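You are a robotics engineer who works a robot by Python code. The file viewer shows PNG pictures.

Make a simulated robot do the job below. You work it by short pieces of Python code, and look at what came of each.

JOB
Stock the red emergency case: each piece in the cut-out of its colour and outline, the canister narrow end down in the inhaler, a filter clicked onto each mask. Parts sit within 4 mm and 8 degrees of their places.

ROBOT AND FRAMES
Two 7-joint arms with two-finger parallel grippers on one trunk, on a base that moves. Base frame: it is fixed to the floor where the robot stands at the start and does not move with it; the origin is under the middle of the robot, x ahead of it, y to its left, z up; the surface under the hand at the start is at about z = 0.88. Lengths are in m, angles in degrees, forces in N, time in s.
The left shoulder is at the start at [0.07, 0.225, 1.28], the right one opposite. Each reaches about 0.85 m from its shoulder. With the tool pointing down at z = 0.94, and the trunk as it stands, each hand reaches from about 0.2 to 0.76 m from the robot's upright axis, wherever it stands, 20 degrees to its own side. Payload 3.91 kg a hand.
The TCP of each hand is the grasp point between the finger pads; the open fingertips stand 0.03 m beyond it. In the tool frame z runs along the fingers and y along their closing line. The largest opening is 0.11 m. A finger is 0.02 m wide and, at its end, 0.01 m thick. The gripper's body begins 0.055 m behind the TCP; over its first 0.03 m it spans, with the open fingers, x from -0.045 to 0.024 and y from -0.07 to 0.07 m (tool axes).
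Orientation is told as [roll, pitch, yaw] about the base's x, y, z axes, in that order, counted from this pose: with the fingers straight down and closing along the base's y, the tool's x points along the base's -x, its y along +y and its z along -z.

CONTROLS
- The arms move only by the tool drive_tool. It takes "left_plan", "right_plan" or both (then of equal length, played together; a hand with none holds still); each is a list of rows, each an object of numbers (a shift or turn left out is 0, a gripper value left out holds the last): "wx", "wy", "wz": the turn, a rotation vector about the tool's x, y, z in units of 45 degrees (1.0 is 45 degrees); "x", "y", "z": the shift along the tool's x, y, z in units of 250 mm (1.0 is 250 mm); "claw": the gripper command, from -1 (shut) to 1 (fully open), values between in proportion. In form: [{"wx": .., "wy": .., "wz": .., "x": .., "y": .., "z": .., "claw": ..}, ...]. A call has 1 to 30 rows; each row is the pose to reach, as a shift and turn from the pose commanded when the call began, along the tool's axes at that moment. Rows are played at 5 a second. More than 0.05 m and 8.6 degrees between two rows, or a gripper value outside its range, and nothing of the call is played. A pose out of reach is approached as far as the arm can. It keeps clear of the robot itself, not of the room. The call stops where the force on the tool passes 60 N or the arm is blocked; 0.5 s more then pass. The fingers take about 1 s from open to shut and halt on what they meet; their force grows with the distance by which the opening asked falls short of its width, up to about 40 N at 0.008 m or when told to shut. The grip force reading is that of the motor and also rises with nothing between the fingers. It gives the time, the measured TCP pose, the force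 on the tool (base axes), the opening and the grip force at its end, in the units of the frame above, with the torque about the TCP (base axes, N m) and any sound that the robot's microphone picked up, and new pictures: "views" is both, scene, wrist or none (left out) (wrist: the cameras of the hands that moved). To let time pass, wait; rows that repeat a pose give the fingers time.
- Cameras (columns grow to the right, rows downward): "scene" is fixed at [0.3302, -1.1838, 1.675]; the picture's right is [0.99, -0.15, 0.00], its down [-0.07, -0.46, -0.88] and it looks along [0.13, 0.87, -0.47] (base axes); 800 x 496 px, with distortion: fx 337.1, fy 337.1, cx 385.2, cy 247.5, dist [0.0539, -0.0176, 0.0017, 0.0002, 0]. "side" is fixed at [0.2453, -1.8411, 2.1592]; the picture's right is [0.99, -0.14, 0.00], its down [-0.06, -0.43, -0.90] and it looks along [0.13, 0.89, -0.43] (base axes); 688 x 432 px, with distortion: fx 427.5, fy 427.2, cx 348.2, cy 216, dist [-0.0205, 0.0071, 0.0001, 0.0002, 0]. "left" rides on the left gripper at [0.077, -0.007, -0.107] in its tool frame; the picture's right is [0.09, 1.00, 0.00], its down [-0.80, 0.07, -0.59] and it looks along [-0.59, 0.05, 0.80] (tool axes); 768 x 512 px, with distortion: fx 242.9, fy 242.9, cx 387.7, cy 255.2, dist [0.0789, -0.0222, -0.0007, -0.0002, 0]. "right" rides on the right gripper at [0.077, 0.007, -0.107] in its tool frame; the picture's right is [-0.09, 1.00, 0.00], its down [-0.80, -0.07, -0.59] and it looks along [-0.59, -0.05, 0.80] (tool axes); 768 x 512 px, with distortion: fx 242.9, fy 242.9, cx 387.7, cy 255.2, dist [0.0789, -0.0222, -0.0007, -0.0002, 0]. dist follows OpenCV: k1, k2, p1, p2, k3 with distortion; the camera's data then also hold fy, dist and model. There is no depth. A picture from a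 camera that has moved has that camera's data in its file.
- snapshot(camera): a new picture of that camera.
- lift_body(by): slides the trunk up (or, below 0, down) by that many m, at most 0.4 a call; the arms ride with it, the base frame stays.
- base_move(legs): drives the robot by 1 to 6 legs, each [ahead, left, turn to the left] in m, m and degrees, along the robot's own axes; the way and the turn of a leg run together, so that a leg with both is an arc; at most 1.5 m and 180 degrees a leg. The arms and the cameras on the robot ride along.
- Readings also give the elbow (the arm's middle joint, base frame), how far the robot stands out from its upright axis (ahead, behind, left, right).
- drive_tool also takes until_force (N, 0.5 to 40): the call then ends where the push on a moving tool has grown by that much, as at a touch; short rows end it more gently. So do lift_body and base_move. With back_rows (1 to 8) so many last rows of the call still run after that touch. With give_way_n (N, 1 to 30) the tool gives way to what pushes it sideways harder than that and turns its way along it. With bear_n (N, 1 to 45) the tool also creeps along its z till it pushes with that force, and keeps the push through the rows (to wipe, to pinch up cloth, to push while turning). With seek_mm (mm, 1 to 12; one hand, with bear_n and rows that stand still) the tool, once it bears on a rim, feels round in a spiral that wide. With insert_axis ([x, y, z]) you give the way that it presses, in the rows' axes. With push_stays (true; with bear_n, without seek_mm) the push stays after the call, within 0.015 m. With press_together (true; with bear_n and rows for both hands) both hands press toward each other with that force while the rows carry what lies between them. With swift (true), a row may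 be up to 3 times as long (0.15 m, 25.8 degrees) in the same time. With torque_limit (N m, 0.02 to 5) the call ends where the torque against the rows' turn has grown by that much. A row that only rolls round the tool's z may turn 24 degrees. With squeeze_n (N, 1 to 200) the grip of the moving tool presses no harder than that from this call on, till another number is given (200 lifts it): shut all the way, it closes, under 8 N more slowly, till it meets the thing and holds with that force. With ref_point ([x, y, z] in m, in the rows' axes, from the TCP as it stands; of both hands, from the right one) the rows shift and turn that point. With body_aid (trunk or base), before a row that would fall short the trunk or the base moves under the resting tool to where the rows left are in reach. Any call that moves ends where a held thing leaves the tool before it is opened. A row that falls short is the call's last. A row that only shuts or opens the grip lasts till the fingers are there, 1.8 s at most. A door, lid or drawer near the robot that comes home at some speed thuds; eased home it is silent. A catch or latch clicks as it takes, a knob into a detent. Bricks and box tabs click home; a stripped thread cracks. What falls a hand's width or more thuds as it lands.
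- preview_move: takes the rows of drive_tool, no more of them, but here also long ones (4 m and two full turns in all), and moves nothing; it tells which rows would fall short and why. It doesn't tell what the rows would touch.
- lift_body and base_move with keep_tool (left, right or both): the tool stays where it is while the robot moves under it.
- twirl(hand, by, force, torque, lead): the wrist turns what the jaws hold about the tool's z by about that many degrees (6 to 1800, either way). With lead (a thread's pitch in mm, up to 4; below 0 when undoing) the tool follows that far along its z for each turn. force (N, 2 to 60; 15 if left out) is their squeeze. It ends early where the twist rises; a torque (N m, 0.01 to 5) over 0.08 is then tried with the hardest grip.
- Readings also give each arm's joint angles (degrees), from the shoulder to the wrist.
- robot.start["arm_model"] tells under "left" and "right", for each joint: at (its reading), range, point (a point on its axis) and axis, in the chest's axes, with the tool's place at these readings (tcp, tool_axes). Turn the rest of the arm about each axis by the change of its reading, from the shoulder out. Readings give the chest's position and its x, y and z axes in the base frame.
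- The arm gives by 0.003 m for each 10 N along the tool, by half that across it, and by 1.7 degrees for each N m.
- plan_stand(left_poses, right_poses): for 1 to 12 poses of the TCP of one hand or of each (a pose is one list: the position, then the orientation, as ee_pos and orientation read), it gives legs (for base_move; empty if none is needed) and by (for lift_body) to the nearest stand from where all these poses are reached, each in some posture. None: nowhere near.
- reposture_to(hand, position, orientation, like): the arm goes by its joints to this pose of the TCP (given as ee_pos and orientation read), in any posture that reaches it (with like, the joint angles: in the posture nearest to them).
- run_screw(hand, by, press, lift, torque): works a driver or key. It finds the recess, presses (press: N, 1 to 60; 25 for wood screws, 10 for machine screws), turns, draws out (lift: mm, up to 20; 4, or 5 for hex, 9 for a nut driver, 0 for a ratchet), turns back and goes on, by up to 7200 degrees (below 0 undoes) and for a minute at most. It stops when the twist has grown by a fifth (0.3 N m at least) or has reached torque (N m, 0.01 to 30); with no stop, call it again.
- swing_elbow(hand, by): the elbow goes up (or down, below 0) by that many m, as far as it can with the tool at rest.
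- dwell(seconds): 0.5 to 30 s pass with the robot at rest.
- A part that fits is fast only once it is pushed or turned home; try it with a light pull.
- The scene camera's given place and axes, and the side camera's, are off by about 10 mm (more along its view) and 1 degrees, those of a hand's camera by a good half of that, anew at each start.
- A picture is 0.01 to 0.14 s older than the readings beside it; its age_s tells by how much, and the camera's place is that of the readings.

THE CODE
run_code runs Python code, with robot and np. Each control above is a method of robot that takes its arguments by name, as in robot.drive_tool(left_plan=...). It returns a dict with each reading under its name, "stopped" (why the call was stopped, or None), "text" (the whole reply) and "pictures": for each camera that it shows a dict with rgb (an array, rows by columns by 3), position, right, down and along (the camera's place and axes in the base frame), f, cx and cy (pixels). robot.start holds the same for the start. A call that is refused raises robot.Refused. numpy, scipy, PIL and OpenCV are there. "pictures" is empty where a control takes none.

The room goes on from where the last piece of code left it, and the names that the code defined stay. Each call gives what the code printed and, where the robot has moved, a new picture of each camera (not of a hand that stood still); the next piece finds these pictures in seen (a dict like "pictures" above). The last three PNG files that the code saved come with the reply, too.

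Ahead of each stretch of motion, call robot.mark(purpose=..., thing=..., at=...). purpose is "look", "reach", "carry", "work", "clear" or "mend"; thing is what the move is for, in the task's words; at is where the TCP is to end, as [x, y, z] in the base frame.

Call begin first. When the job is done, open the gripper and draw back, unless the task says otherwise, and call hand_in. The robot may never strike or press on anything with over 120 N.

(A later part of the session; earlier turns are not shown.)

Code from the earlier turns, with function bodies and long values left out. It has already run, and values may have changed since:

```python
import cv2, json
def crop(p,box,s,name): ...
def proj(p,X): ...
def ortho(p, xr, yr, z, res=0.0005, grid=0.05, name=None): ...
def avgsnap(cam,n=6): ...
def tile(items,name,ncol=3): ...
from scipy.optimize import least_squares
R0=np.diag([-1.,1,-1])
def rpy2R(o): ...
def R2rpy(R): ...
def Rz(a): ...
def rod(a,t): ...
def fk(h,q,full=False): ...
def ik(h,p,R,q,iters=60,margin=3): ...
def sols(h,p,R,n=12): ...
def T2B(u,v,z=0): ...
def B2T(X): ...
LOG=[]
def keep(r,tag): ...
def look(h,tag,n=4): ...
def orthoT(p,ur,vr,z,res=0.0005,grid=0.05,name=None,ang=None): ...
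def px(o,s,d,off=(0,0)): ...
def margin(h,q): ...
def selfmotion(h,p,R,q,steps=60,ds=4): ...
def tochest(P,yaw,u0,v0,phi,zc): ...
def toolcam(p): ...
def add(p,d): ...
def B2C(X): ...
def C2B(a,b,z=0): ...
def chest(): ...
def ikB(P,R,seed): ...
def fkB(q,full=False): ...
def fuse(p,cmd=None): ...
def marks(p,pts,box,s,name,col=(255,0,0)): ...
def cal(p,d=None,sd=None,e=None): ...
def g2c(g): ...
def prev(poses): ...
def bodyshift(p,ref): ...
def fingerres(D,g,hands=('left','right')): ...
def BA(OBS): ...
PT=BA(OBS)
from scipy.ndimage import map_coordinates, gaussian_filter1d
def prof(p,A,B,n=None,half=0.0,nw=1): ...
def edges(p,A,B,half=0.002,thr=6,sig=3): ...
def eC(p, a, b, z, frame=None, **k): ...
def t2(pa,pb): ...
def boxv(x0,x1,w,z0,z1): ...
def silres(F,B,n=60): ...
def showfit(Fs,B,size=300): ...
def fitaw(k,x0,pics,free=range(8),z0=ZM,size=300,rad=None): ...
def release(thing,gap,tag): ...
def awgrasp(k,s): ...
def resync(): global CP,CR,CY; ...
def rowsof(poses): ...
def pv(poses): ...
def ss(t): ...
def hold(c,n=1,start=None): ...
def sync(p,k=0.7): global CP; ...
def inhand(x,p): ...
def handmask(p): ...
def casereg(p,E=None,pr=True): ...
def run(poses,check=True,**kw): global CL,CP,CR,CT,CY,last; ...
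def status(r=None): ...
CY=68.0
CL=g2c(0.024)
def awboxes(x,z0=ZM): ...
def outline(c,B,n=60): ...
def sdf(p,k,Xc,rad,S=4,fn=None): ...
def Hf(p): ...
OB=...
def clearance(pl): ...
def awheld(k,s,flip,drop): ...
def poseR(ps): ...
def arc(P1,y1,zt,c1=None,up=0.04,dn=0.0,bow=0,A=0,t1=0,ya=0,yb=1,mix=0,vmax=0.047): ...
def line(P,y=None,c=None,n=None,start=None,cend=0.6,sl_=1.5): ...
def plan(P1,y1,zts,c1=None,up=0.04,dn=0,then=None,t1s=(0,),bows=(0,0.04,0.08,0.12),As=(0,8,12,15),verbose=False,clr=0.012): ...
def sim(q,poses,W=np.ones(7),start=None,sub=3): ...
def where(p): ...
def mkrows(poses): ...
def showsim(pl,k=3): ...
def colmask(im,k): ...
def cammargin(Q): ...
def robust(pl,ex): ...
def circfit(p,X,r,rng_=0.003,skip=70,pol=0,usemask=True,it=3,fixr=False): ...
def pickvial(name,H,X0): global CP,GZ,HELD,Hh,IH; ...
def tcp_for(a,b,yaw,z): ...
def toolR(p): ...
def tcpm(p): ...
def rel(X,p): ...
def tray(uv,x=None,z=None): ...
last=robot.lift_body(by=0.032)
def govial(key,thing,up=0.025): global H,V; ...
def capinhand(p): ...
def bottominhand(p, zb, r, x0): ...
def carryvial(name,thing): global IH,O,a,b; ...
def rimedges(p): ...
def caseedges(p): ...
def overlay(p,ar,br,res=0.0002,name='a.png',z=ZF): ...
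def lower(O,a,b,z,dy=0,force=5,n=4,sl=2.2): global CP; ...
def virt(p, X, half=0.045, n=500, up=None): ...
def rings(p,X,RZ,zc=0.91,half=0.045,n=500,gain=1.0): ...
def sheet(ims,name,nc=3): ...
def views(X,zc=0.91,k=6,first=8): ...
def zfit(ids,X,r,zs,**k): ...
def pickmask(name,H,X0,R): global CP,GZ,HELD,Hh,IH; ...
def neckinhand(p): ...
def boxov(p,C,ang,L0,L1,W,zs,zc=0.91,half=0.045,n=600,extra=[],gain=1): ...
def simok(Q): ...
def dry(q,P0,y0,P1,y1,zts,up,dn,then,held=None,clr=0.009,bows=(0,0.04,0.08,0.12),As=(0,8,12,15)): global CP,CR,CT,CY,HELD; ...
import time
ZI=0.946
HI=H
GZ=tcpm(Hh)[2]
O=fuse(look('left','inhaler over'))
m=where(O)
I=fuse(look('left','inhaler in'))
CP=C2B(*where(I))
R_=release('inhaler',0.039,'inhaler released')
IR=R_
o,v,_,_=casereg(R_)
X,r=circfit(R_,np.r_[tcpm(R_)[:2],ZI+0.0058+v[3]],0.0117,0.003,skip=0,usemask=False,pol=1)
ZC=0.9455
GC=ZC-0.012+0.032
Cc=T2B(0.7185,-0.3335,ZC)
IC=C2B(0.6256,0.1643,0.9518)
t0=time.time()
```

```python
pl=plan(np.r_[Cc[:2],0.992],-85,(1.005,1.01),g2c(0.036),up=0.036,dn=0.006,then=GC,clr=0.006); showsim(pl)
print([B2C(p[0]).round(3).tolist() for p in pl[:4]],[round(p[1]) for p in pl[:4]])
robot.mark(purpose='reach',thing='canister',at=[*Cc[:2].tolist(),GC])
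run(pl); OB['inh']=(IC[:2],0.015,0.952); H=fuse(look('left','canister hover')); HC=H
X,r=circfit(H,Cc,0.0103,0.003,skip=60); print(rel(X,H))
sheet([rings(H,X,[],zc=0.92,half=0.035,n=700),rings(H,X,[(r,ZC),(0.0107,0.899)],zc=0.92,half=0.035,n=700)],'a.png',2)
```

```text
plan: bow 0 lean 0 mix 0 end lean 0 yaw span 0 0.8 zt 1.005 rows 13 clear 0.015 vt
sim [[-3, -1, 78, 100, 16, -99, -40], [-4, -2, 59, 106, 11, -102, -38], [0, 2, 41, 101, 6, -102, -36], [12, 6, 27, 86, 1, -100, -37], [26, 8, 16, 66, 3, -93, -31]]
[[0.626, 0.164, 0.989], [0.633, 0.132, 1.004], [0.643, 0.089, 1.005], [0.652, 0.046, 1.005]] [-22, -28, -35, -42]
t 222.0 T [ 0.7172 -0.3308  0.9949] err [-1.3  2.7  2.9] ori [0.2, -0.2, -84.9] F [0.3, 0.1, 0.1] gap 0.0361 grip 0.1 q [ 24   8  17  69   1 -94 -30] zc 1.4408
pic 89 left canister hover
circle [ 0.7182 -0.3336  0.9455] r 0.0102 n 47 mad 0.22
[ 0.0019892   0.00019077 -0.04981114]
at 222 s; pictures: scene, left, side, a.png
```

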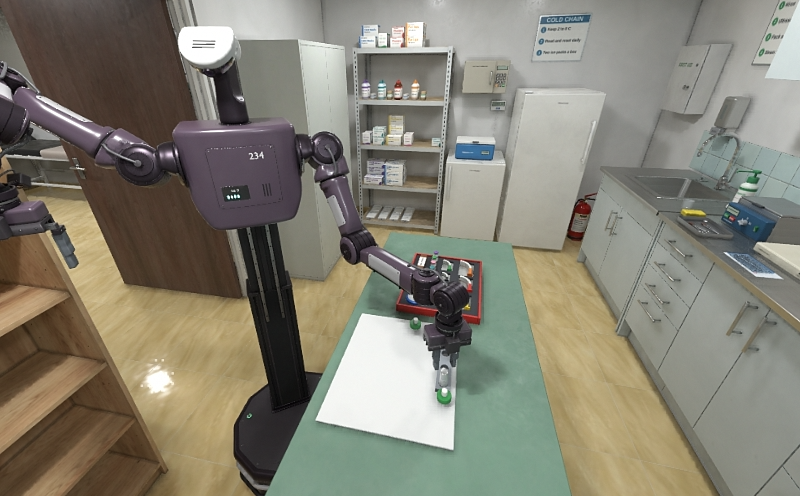

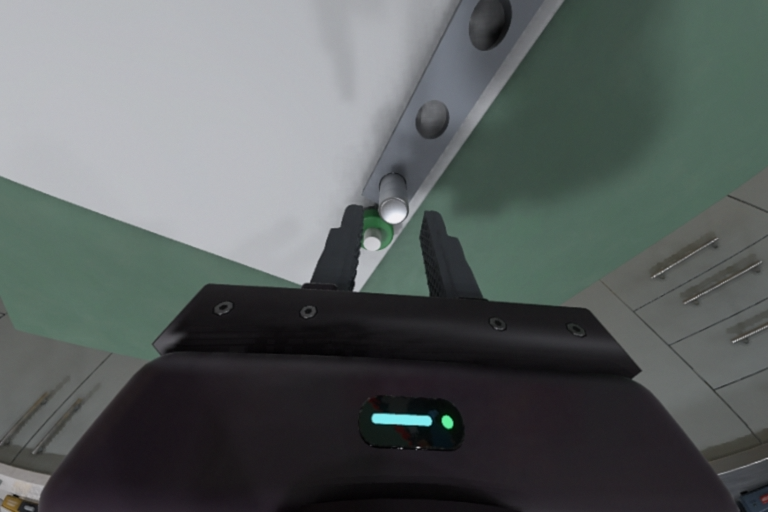

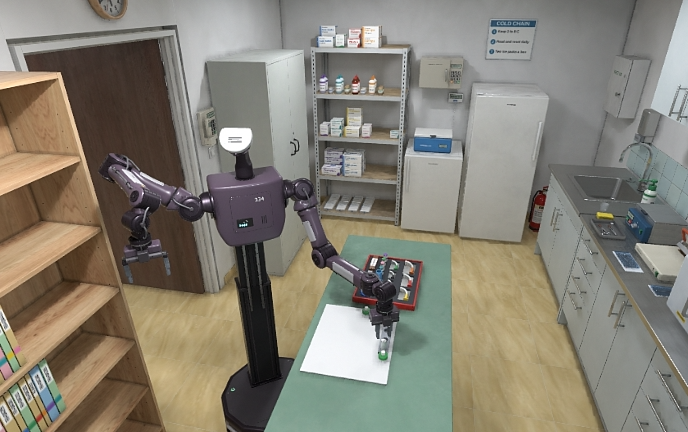

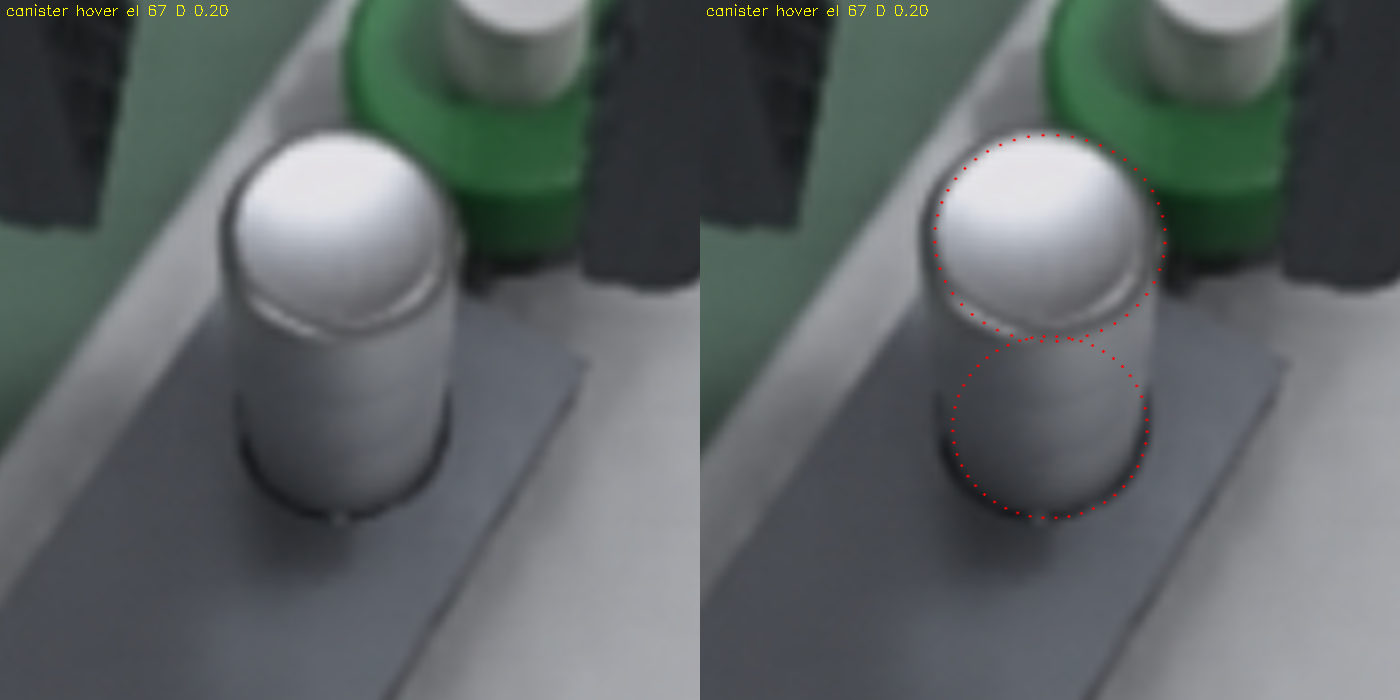

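```python
X=X+Rz(CY)@np.array([0,0.0007,0])
CP=CP+0.5*(tcpm(H)-CP)
pl=line(np.r_[X[:2],GC-0.0005],n=3); pl+=hold(-1,start=pl[-1]); run(pl)
Hh=fuse(look('left','canister held')); sync(Hh,0.5); GZ=tcpm(Hh)[2]
X,r=circfit(Hh,np.r_[tcpm(Hh)[:2],ZC],0.0095,0.002,skip=0,usemask=False,pol=-1); IH=rel(X,Hh); print('in hand',IH.round(4),GZ)
sheet([rings(Hh,X,[],zc=0.92,half=0.035,n=700),rings(Hh,X,[(r,ZC),(0.0107,ZC-0.001),(0.0107,0.899)],zc=0.92,half=0.035,n=700)],'a.png',2)
```

```text
t 224.8 T [ 0.7165 -0.3353  0.9654] err [-2.4 -1.9  0.4] ori [0.0, -0.3, -84.8] F [0.8, 0.9, 0.5] gap 0.0205 grip 11.7 q [ 25   8  18  63   1 -89 -30] zc 1.4408
pic 90 left canister held
sync mm [-2.4 -1.1  0.4]
circle [ 0.7153 -0.3355  0.9455] r 0.0097 n 72 mad 0.17
in hand [ 0.0006 -0.0008 -0.0197] 0.9652423180911479
at 225 s; pictures: scene, left, side, a.png
```

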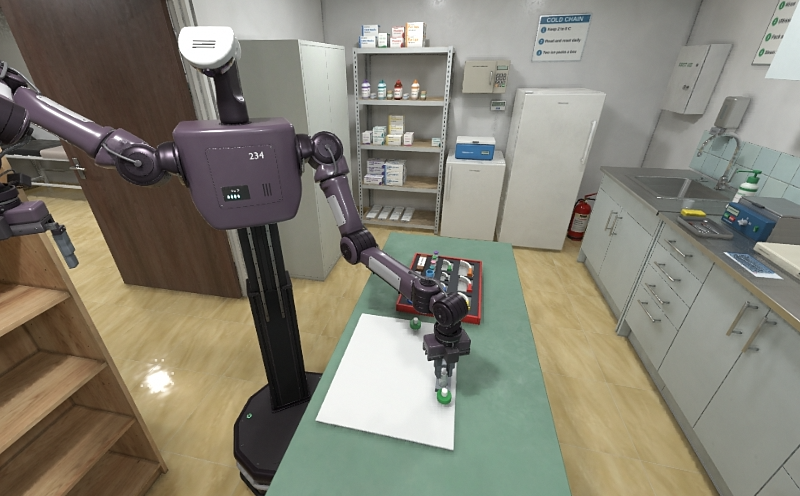

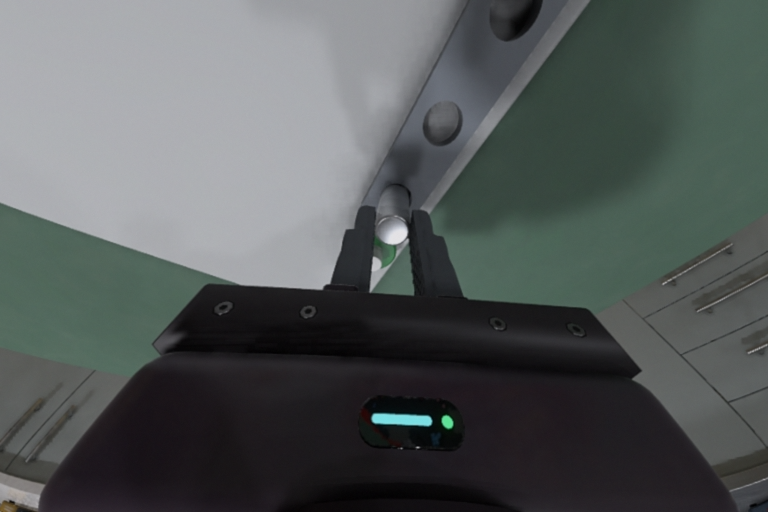

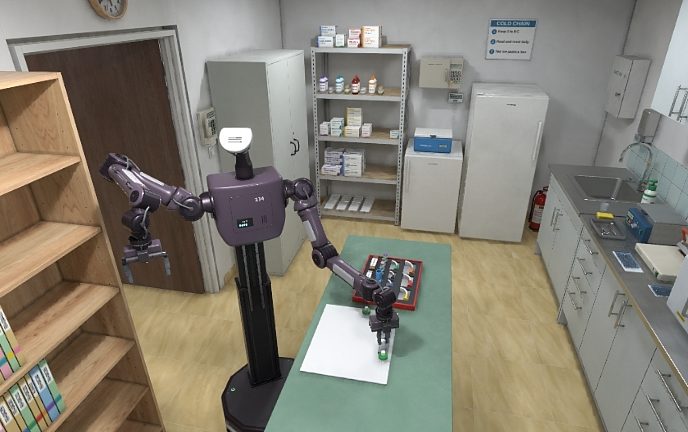

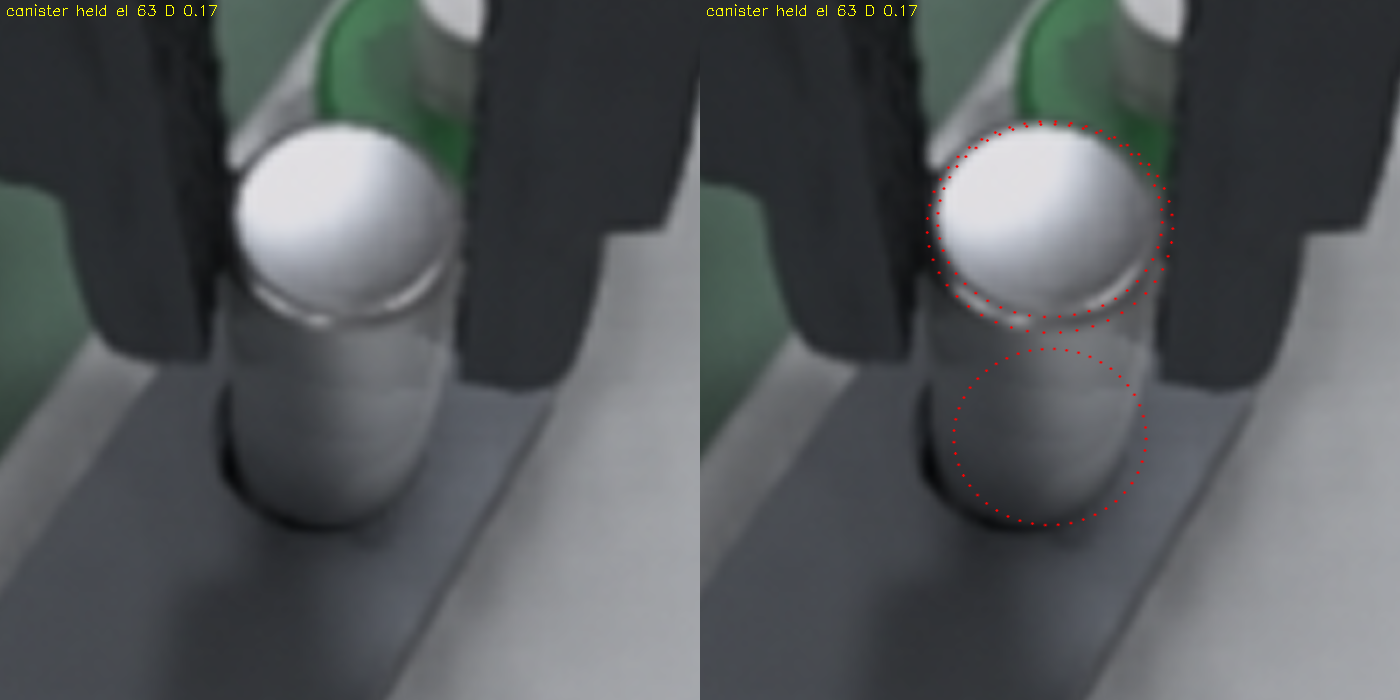

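```python
HELD=np.array([[x,y,GZ-0.885] for x in(-.011,.011) for y in(-.011,.011)])
IH[:2]=[0.0006,0.0]; a,b=B2C(IC)[:2]
Pt=tcp_for(a,b,CY,GZ+0.075)
pl=plan(Pt,CY,(1.047,1.052),up=0.035,dn=0.003,then=GZ+0.02,clr=0.006,verbose=True); showsim(pl)
off=Rz(CY)@np.array([0,0.002,0])
pl=[(CP+off+[0,0,0.008],CY,CL,np.zeros(2)),(pl[0][0]+off,)+pl[0][1:]]+pl[1:]
print([B2C(p[0]).round(3).tolist() for p in pl])
robot.mark(purpose='carry',thing='canister into the inhaler',at=[*Pt[:2].tolist(),GZ+0.022])
run(pl); O=fuse(look('left','canister over',8)); casereg(O); print(where(O),B2C(Pt),B2C(tcpm(O))-B2C(CP))
X,r=circfit(O,tcpm(O)+toolR(O)@R0@IH,0.0097,0.002,skip=0,usemask=False,pol=-1); print(rel(X,O))
o,v,_,_=casereg(O,pr=False); Xi=IC+C2B(*o,v[3])
sheet([rings(O,X,[],zc=0.975,half=0.04,n=700),rings(O,Xi,[(0.0117,Xi[2]),(0.015,Xi[2])],zc=0.975,half=0.04,n=700)],'a.png',2)
```

```text
0 0 0 0 0 1 1.047 13 None
plan: bow 0 lean 0 mix 0 end lean 0 yaw span 0 1 zt 1.047 rows 13 clear 0.008 inh
sim [[25, 8, 17, 67, 1, -93, -30], [12, 6, 28, 93, -1, -106, -37], [2, 0, 46, 107, -4, -109, -52], [1, -3, 69, 112, -6, -109, -73], [2, 0, 86, 107, -8, -108, -88]]
[[0.729, -0.308, 0.973], [0.729, -0.308, 0.993], [0.724, -0.293, 1.033], [0.715, -0.251, 1.046], [0.705, -0.206, 1.047], [0.696, -0.162, 1.047], [0.686, -0.117, 1.047], [0.677, -0.073, 1.047], [0.667, -0.028, 1.047], [0.657, 0.017, 1.047], [0.648, 0.061, 1.047], [0.638, 0.106, 1.047], [0.628, 0.15, 1.046], [0.625, 0.165, 1.04]]
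t 228.1 T [0.6376 0.1413 1.0393] err [ 6.9 -1.6 -0.9] ori [-0.1, 0.0, -85.1] F [0.1, 0.3, -0.6] gap 0.0205 grip 12.1 q [   2    1   85  106   -7 -107  -88] zc 1.4412
pic 91 left canister over
canister over n 107 case seen at offset mm [-0.47 -0.03] deg -0.19 dz -0.05 mad 0.21
[0.6321 0.1633 1.0396] [0.62532761 0.1648346  1.04024232] [ 0.00628398 -0.00151864 -0.00069669]
circle [0.637  0.1409 1.0198] r 0.01 n 72 mad 0.15
[ 3.06493159e-04  2.60758657e-05 -1.97479250e-02]
at 228 s; pictures: scene, left, side, a.png
```

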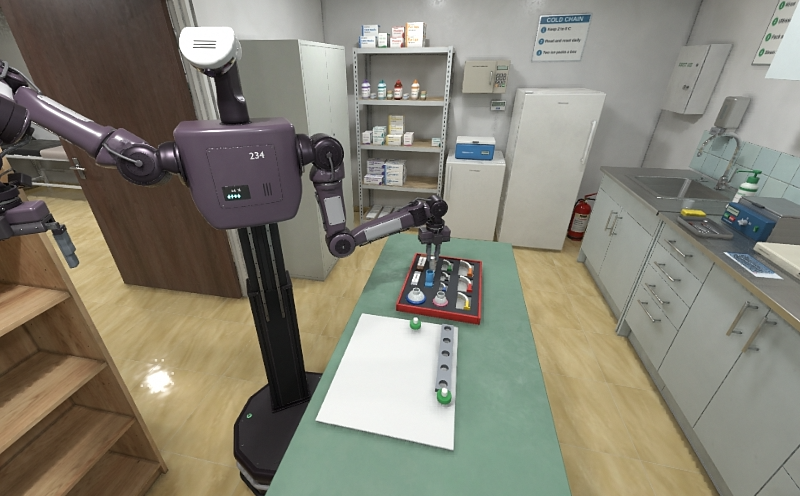

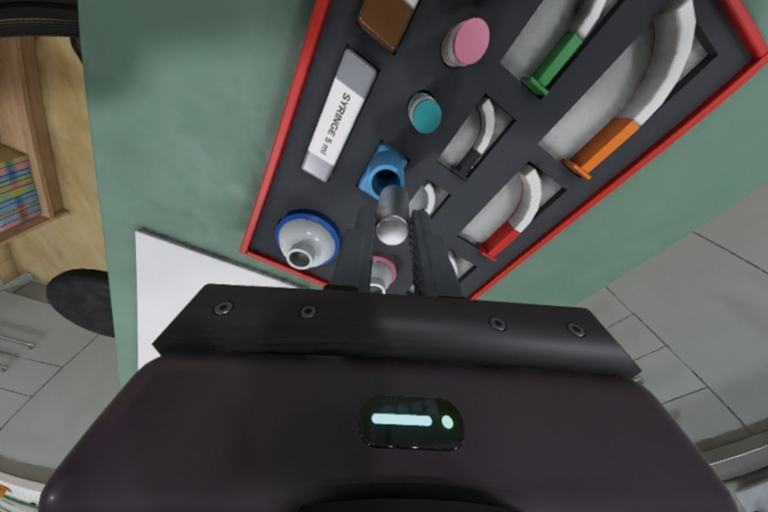

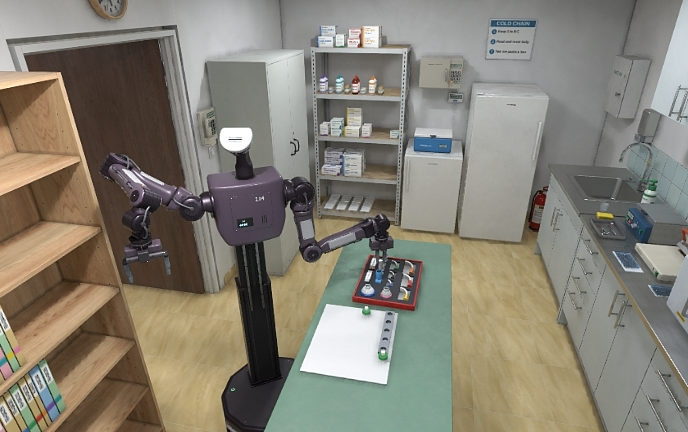

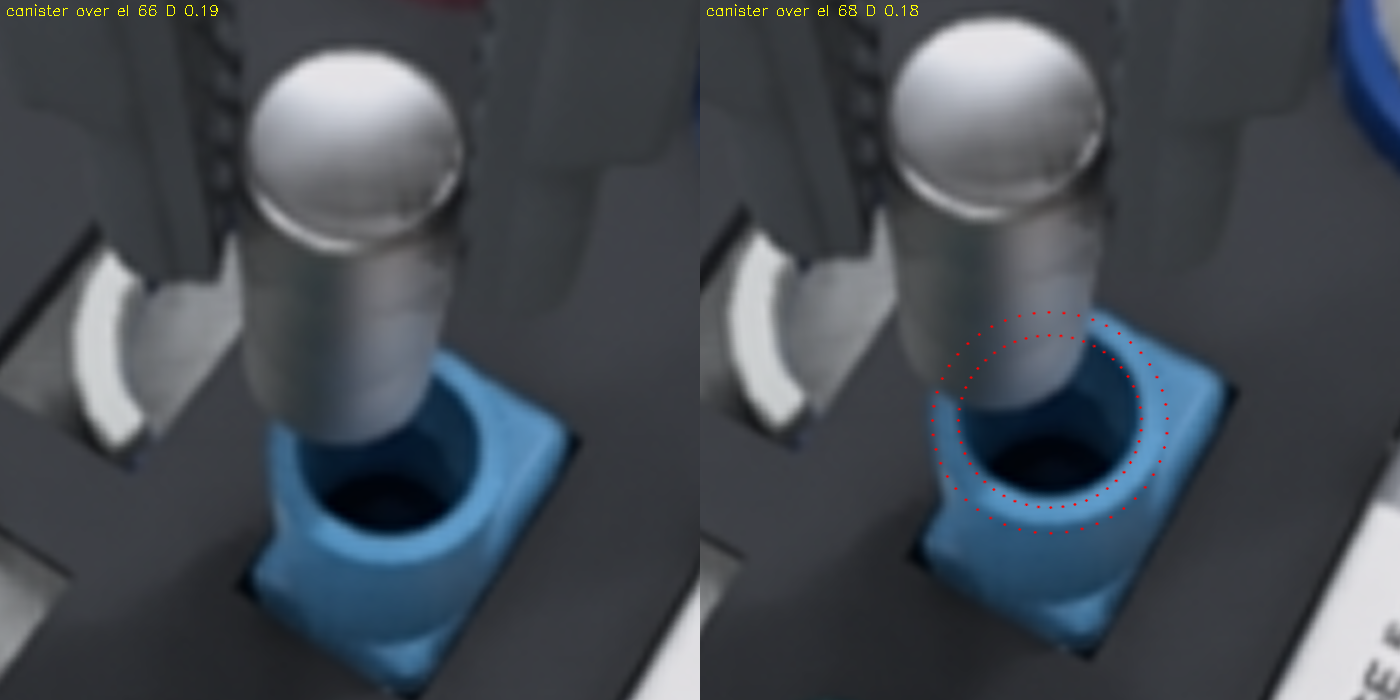

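```python
for z in(0.9508,0.9518,0.9528,0.9538):
    out=[]
    for p in(IR,O):
        o_,v_,_,_=casereg(p,pr=False)
        import io,contextlib
        with contextlib.redirect_stdout(io.StringIO()):
            if p is O:
                # only the half that the canister does not hide
                c=cal(p); X_=IC+C2B(*o_,0); X_[2]=z+v_[3]; r_=0.0117
                for it in range(3):
                    A=[];B=[]; s=np.linspace(-.002,.002,61); d=c['position'][:2]-X_[:2]; ac=np.arctan2(d[1],d[0])
                    for t in np.radians(np.linspace(-75,140,44))+ac:
                        n=np.array([np.cos(t),np.sin(t),0]); uv=proj(c,X_+np.outer(r_+s,n)); I_=map_coordinates(p['rgb'].astype(float).mean(2),[uv[:,1],uv[:,0]],order=3,prefilter=False)
                        g=gaussian_filter1d(I_,2,order=1); j=g.argmax(); A.append([n[0],n[1],1]);B.append(s[j])
                    A=np.array(A);B=np.array(B); w=least_squares(lambda w:(A@w-B)/0.00015,np.zeros(3),loss='cauchy').x; X_[:2]+=w[:2]; r_+=w[2]
            else: X_,r_=circfit(p,np.r_[IC[:2],z+v_[3]],0.0117,0.003,skip=0,usemask=False,pol=1)
        out.append(((B2C(X_)-[*o_,v_[3]])[:2].round(4),round(r_,4),rel(X_,p).round(4)))
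    print(z,out)
# canister silhouette in the hand frame
f=Hf(O); zt=tcpm(O)[2]
for dzz in(0.036,0.045,0.055,0.062,0.066): print(dzz,eC(O,(0,-0.016),(0,-0.006),zt-dzz,f),eC(O,(0,0.006),(0,0.016),zt-dzz,f))
for zb in(0.066,0.068,0.070,0.072): print(zb,eC(O,(-0.016,0.0012),(-0.004,0.0012),zt-zb,f))
sc=avgsnap('scene',12); crop(sc,(405,225,465,300),12,'a.png')
```

```text
0.9508 [(array([0.6262, 0.1646]), np.float64(0.0117), array([-0.001 , -0.0002, -0.0111])), (array([0.6265, 0.1628]), np.float64(0.0117), array([-0.002 , -0.0051, -0.0888]))]
0.9518 [(array([0.6255, 0.1645]), np.float64(0.0116), array([-0.0016, -0.0003, -0.0101])), (array([0.6263, 0.1631]), np.float64(0.0116), array([-0.0023, -0.0052, -0.0878]))]
0.9528 [(array([0.6249, 0.1645]), np.float64(0.0115), array([-0.0022, -0.0004, -0.0091])), (array([0.6261, 0.1635]), np.float64(0.0116), array([-0.0027, -0.0052, -0.0868]))]
0.9538 [(array([0.6243, 0.1644]), np.float64(0.0114), array([-0.0028, -0.0004, -0.0081])), (array([0.6259, 0.1638]), np.float64(0.0115), array([-0.0031, -0.0052, -0.0858]))]
0.036 [(-0.0117, -9), (-0.0069, 16)] [(0.0086, -28), (0.0108, 10), (0.0119, -20), (0.0142, 12)]
0.045 [(-0.0105, 17), (-0.0083, 9), (-0.0069, 8)] [(0.0116, 43), (0.0132, -69), (0.0148, 11)]
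0.055 [(-0.01, 29), (-0.0073, 6)] [(0.0118, 46)]
0.062 [(-0.0137, 10), (-0.0099, 10)] [(0.0128, 40)]
0.066 [(-0.0144, 13), (-0.0109, -9), (-0.0094, 9)] [(0.0091, 6), (0.0121, -9), (0.0138, 32)]
0.066 [(-0.0108, 24)]
0.068 [(-0.0099, 24)]
0.07 [(-0.0156, -6), (-0.0092, 25)]
0.072 [(-0.0155, -11), (-0.0085, 25)]
at 228 s; pictures: a.png
```

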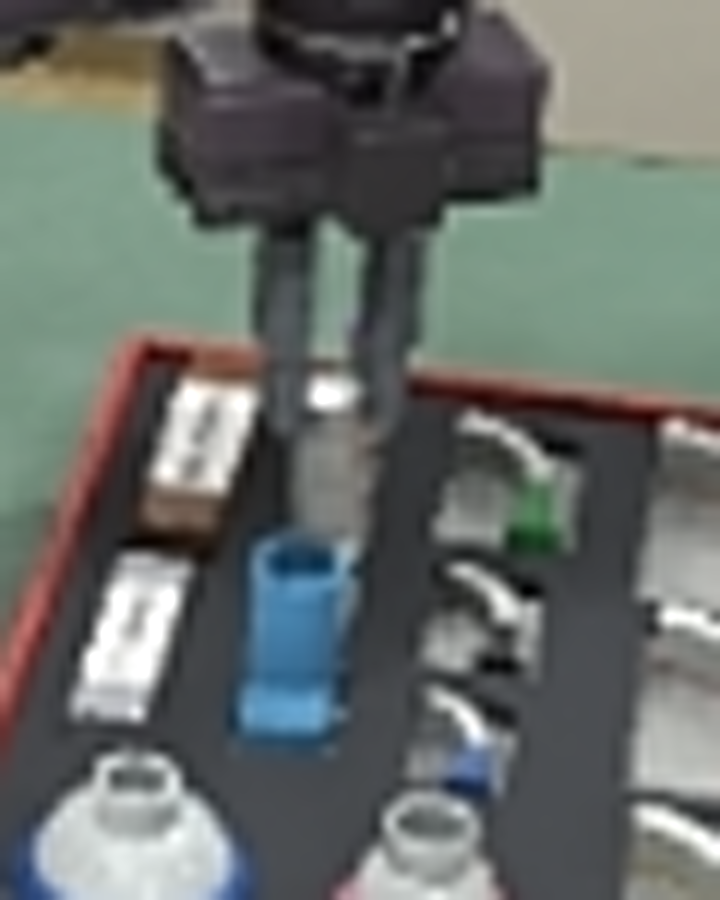

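```python
M=Rz(CY); yh=(M@np.array([0,1.,0]))[:2]; LEAN=-1.5*yh
need=M@np.array([-0.0026,-0.0052+0.0005,0]); print(B2C(need))
m=where(O); CP=C2B(*m)
P1=CP+0.7*need+[0,0,-0.007]
pl=[(CP+(P1-CP)*[0.7,0.7,0.3],CY,CL,LEAN*0.7),(P1,CY,CL,LEAN)]
print(run(pl,until_force=4))
O2=fuse(look('left','canister over2',8)); print(where(O2),O2['ori'],(toolR(O2)[:,2]@M).round(4))
def mouth(p,z=0.9522,r0=0.0117,X0=None,arc_=(-75,75)):
    o_,v_,_,_=casereg(p,pr=False); c=cal(p); X_=(IC if X0 is None else X0)+C2B(*o_,0); X_[2]=z+v_[3]; r_=r0
    for it in range(3):
        A=[];B=[]; s=np.linspace(-.002,.002,61); d=c['position'][:2]-X_[:2]; ac=np.arctan2(d[1],d[0])
        for t in np.radians(np.linspace(*arc_,44))+ac:
            n=np.array([np.cos(t),np.sin(t),0]); uv=proj(c,X_+np.outer(r_+s,n)); I_=map_coordinates(p['rgb'].astype(float).mean(2),[uv[:,1],uv[:,0]],order=3,prefilter=False)
            g=gaussian_filter1d(I_,2,order=1); j=g.argmax(); A.append([n[0],n[1]]);B.append(s[j])
        A=np.array(A);B=np.array(B); w=least_squares(lambda w:(A@w-B)/0.00015,np.zeros(2),loss='cauchy').x; X_[:2]+=w[:2]
    return X_,B2C(X_)-[*o_,v_[3]]
Xi,ci=mouth(O2,r0=0.0116); print(ci,((Xi-tcpm(O2))@Rz(O2['ori'][2])).round(4))
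f=Hf(O2); zt=tcpm(O2)[2]
for dzz in(0.036,0.045,0.055,0.062): print(dzz,eC(O2,(0,-0.016),(0,-0.006),zt-dzz,f),eC(O2,(0,0.006),(0,0.016),zt-dzz,f))
print(eC(O2,(-0.016,0.0),(-0.004,0.0),zt-0.066,f))
sheet([rings(O2,Xi,[],zc=0.97,half=0.04,n=700),rings(O2,Xi,[(0.0117,Xi[2]),(0.0107,zt-0.066),(0.0107,zt-0.021)],zc=0.97,half=0.04,n=700)],'a.png',2)
```

```text
[-0.00536811  0.00018286  0.        ]
t 229.0 T [0.6301 0.1428 1.0328] err [-3.6  1.4  0.2] ori [-1.5, 0.0, -85.1] F [-1.2, 0.7, 0.0] gap 0.0205 grip 12.3 q [   2    1   86  105   -8 -108  -89] zc 1.4412
None
pic 92 left canister over2
[0.6254 0.1643 1.0329] [ -1.5   0.  -85.1] [ 2.000e-04 -2.680e-02 -9.996e-01]
[0.62635103 0.16319691 0.9522    ] [ 0.0014  0.0003 -0.0807]
0.036 [(-0.0126, -9), (-0.009, 11), (-0.0078, 12)] [(0.0076, -27), (0.011, -15), (0.0131, 13)]
0.045 [(-0.0116, 19), (-0.0086, 7)] [(0.0118, -21), (0.0132, 16)]
0.055 [(-0.0117, 26), (-0.0088, 6)] [(0.0109, -9)]
0.062 [(-0.0152, 8), (-0.0111, -6)] [(0.0103, 28), (0.012, -26)]
[(-0.0152, -58), (-0.0107, 34)]
at 229 s; pictures: scene, left, side, a.png
```

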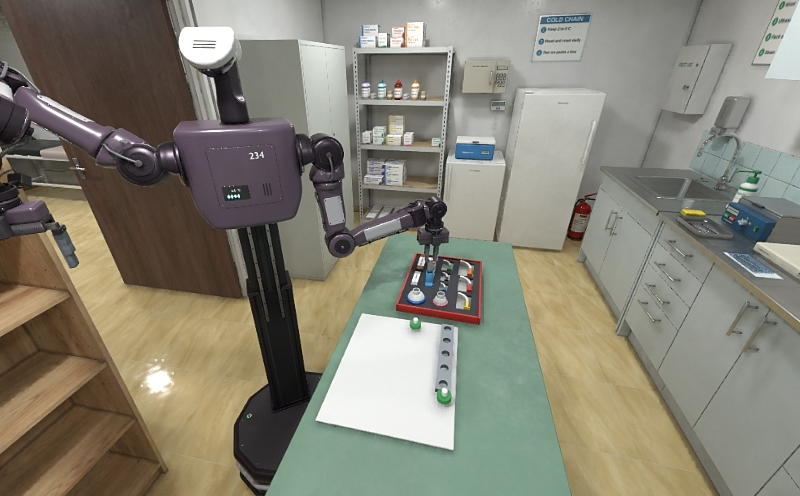

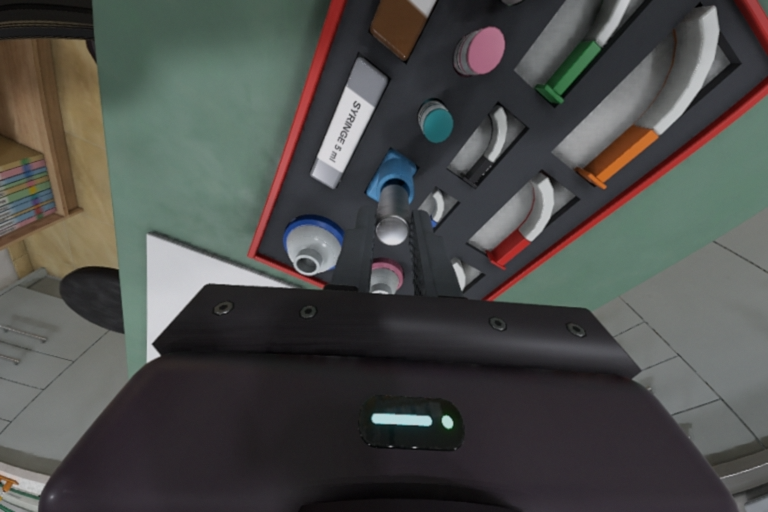

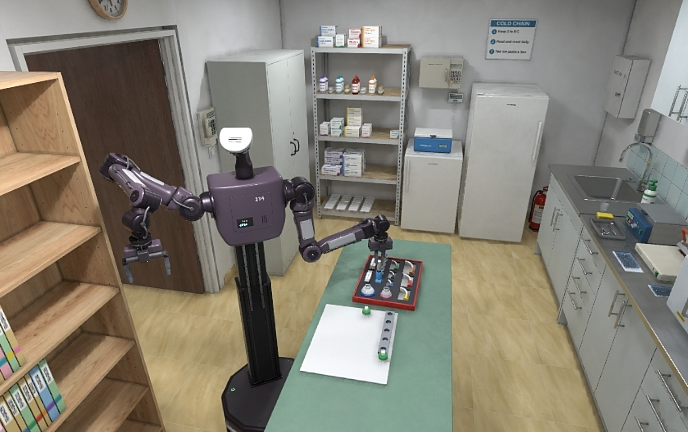

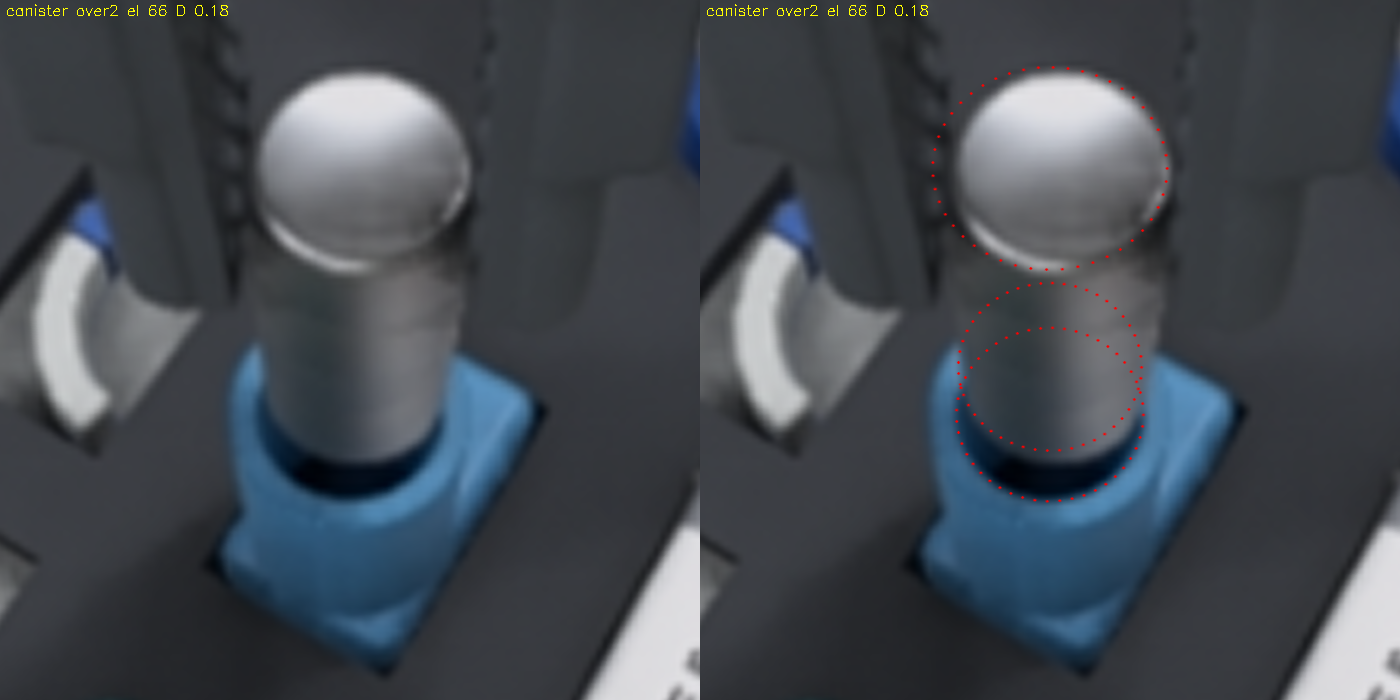

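```python
m=where(O2); CP=C2B(*m); P1=CP+M@np.array([0.0009,0.0008,0])
pl=[(np.r_[P1[:2],z],CY,CL,LEAN) for z in np.linspace(m[2],0.9835,11)[1:]]
print(run(pl,until_force=4)); print(last['text'][:900])
I=fuse(look('left','canister in',6)); print(where(I),I['ori'])
Xi,ci=mouth(I,r0=0.0116,arc_=(-50,50)); print(ci)
sheet([rings(I,Xi,[],zc=0.955,half=0.04,n=700)],'a.png',1)
```

```text
t 231.6 T [0.632  0.1417 0.9879] err [ 0.2 -0.2  0. ] ori [-1.5, 0.0, -85.1] F [-0.5, 0.1, 1.2] gap 0.0209 grip 12.0 q [   1    0   86   99   -8 -101  -88] zc 1.4412
    ["stopped in row 10 (left hand): the force on the tool changed by as much as was asked; the commanded pose now lies on the row's line, as far along as the tool got"]
stopped in row 10 (left hand): the force on the tool changed by as much as was asked; the commanded pose now lies on the row's line, as far along as the tool got
t: 231.6
left_ee_pos: [0.6424, -0.083, 0.9879]
left_orientation: [-1.5, 0.0, -85.1]
left_contact_force: [-0.5, 0.1, 1.2]
left_torque: [-0.03, 0.04, 0.01]
left_finger_gap: 0.0209
left_grasp_force: 12.0
left_joint angles: [1.3, -0.2, 85.5, 99.2, -7.7, -100.7, -87.8]
left_elbow: [0.2941, -0.136, 1.142]
right_ee_pos: [-0.2693, -0.532, 1.3436]
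right_orientation: [0.1, 0.2, -75.2]
right_contact_force: [0.4, -0.1, 0.2]
right_torque: [-0.01, -0.02, -0.01]
right_finger_gap: 0.1101
right_grasp_force: 0.1
right_joint angles: [20.1, 129.9, -8.1, 126.4, -77.9, 38.9, 120.4]
right_elbow: [-0.3961, -0.2624, 1.6273]
left joints allow a turn about the tool's z of: [130.0, -70.0]
trunk travel left (down, up): [-0.937, 0.003]
robot x, y, heading: [0.038, -0.122, -75.2]
stands out: [0.367, 0.265, 0.657, 0.536]
chest position: [0.0393, -0.1241, 1.4412]
chest axes: [[0.2568, -0.9665, -0.0015], [0.9665, 0.2568,
pic 93 left canister in
[0.6272 0.1645 0.988 ] [ -1.5   0.  -85.1]
[0.62600844 0.16370555 0.9522    ]
at 232 s; pictures: scene, left, side, a.png
```

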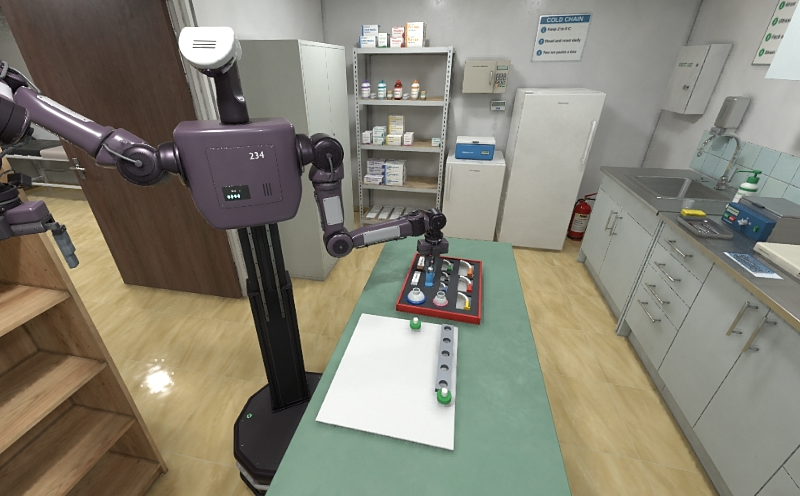

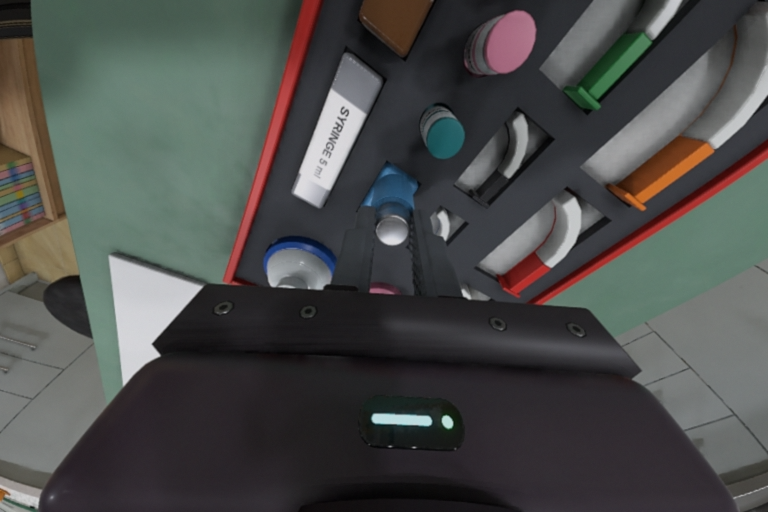

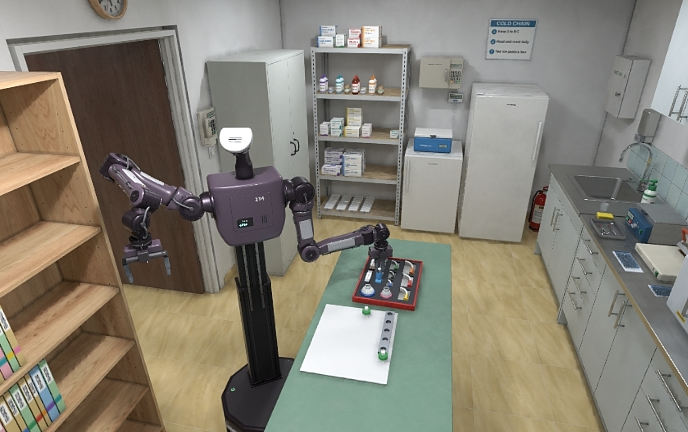

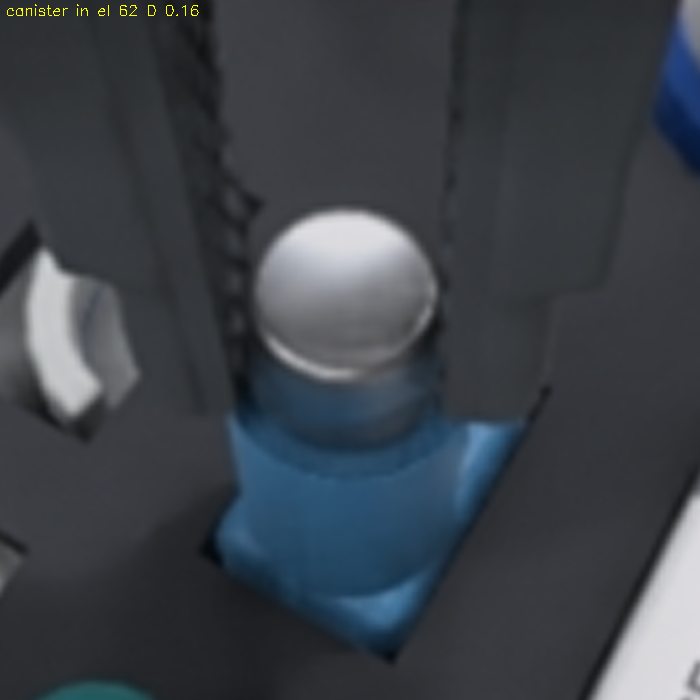

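```python
ims=[]
for p,Xc,zt_ in((O,IC+C2B(0.0002,-0.0012,0),0.9522),(HI,T2B(0.6261,-0.4551,0.946),0.9464)):
    im,f_,el,D=virt(p,np.r_[Xc[:2],zt_-0.012],0.022,600); im=(255*(im/255.)**0.45).astype(np.uint8); ims.append(im.copy())
    t=np.linspace(0,2*np.pi,36,endpoint=False)
    for z,col in((zt_,(255,0,0)),(zt_-0.043,(255,255,0))):
        for q in f_(np.c_[Xc[0]+0.0117*np.cos(t),Xc[1]+0.0117*np.sin(t),z+0*t]): cv2.circle(im,(int(q[0]),int(q[1])),2,col,-1)
    ims.append(im)
sheet(ims,'a.png',2)
```

```text
at 232 s; pictures: a.png
```

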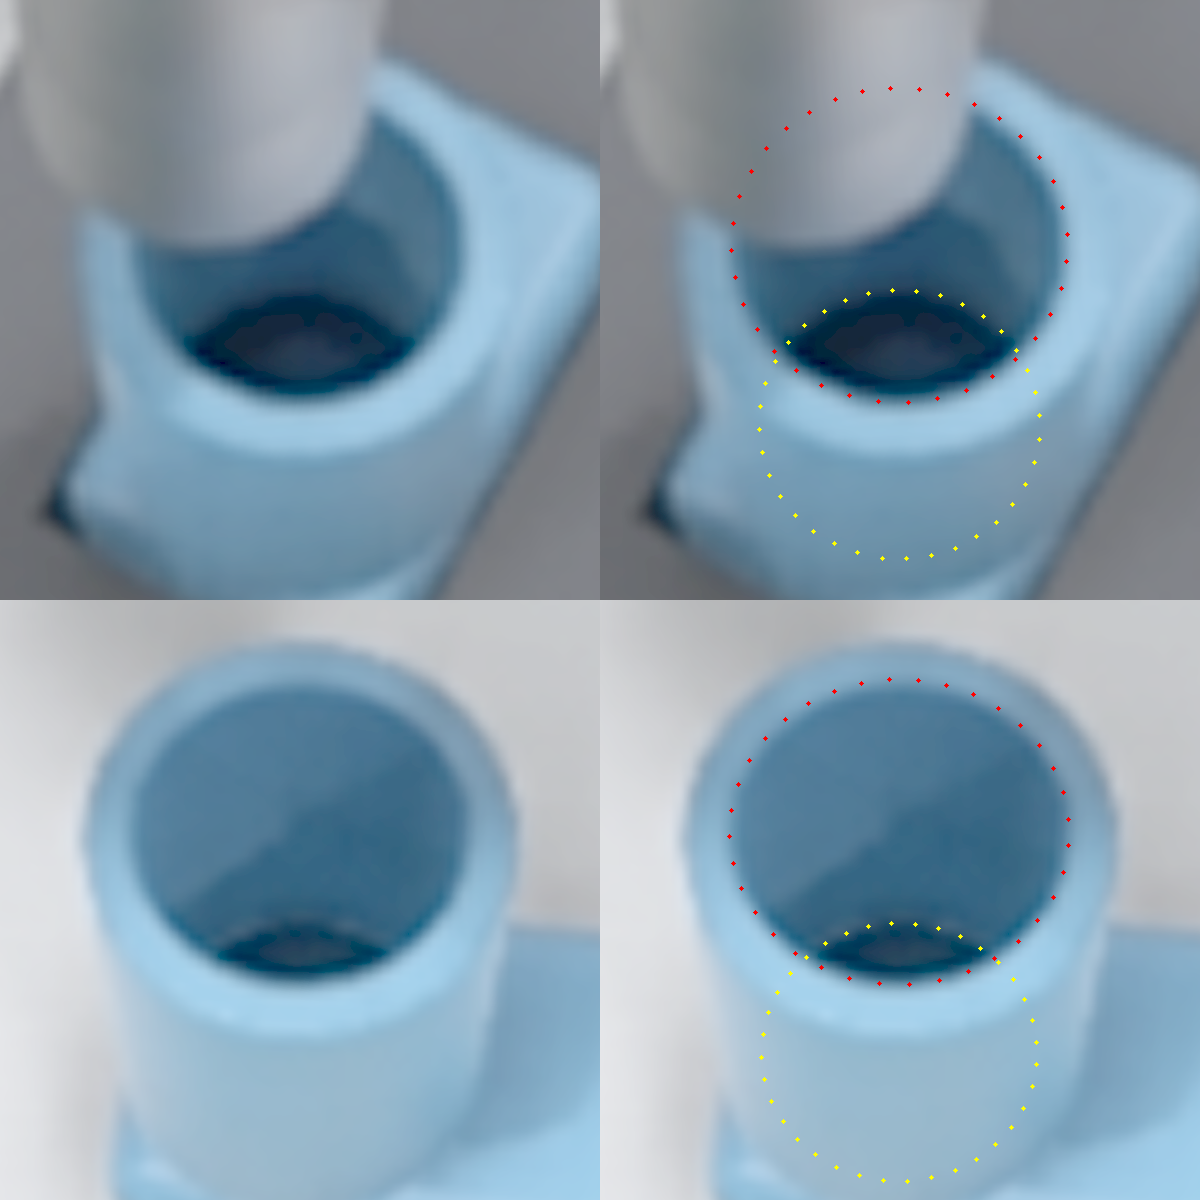

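```python
CP=C2B(*where(I)); R_=release('canister',0.033,'canister released'); HELD=np.zeros((0,3))
print(views(PT['f1'],0.915)[:10],views(PT['f2'],0.915)[:10])
_=zfit([75,76,63,64,48,49],PT['f1'],0.0078,[0.924,0.925,0.926,0.927,0.928],skip=70)
_=zfit([39,38,23,22,89,68],PT['f2'],0.0078,[0.924,0.925,0.926,0.927,0.928],skip=70)
tile([(R_,(300,120,490,320),4)],'a.png',1)
```

```text
t 232.2 T [0.6324 0.1419 0.9876] err [-0.1 -0.7 -0.4] ori [-1.5, 0.2, -85.1] F [1.1, 0.2, 0.3] gap 0.0331 grip 0.1 q [   1    0   85   99   -8 -101  -88] zc 1.4412
pic 94 left canister released
[(0.2, 64, 42), (0.213, 49, 39), (0.229, 63, 49), (0.235, 48, 47)] [(0.129, 39, 61), (0.154, 38, 65), (0.158, 23, 50), (0.172, 22, 53), (0.201, 21, 57), (0.221, 89, 57), (0.232, 28, 31), (0.249, 27, 37), (0.252, 84, 46)]
0.924 mean [ 0.6108 -0.1178] spread mm 1.48 r [7.  7.9 7.5 7.3 7.6 7.9]
0.925 mean [ 0.6116 -0.1181] spread mm 1.18 r [7.1 8.  7.5 7.2 7.5 7.9]
Traceback (most recent call last):
  File "code129", line 3, in <module>
    _=zfit([75,76,63,64,48,49],PT['f1'],0.0078,[0.924,0.925,0.926,0.927,0.928],skip=70)
  File "code99", line 6, in zfit
    R=[circfit(LOG[i] if isinstance(i,int) else i,np.r_[X[:2],z],r,0.0025,**k) for i in ids]
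       ~~~~~~~^^^^^^^^^^^^^^^^^^^^^^^^^^^^^^^^^^^^^^^^^^^^^^^^^^^^^^^^^^^^^^^^
  File "code74", line 16, in circfit
    v=least_squares(lambda v:np.r_[(A@v-B)/0.00015,v[2]/(1e-5 if fixr else 0.002),v[:2]/0.005],np.zeros(3),loss='cauchy').x
      ~~~~~~~~~~~~~^^^^^^^^^^^^^^^^^^^^^^^^^^^^^^^^^^^^^^^^^^^^^^^^^^^^^^^^^^^^^^^^^^^^^^^^^^^^^^^^^^^^^^^^^^^^^^^^^^^^^^
  File "code74", line 16, in <lambda>
    v=least_squares(lambda v:np.r_[(A@v-B)/0.00015,v[2]/(1e-5 if fixr else 0.002),v[:2]/0.005],np.zeros(3),loss='cauchy').x
                                    ~^~
ValueError: matmul: Input operand 1 has a mismatch in its core dimension 0, with gufunc signature (n?,k),(k,m?)->(n?,m?) (size 3 is different from 0)
at 232 s; pictures: scene, left, side
```

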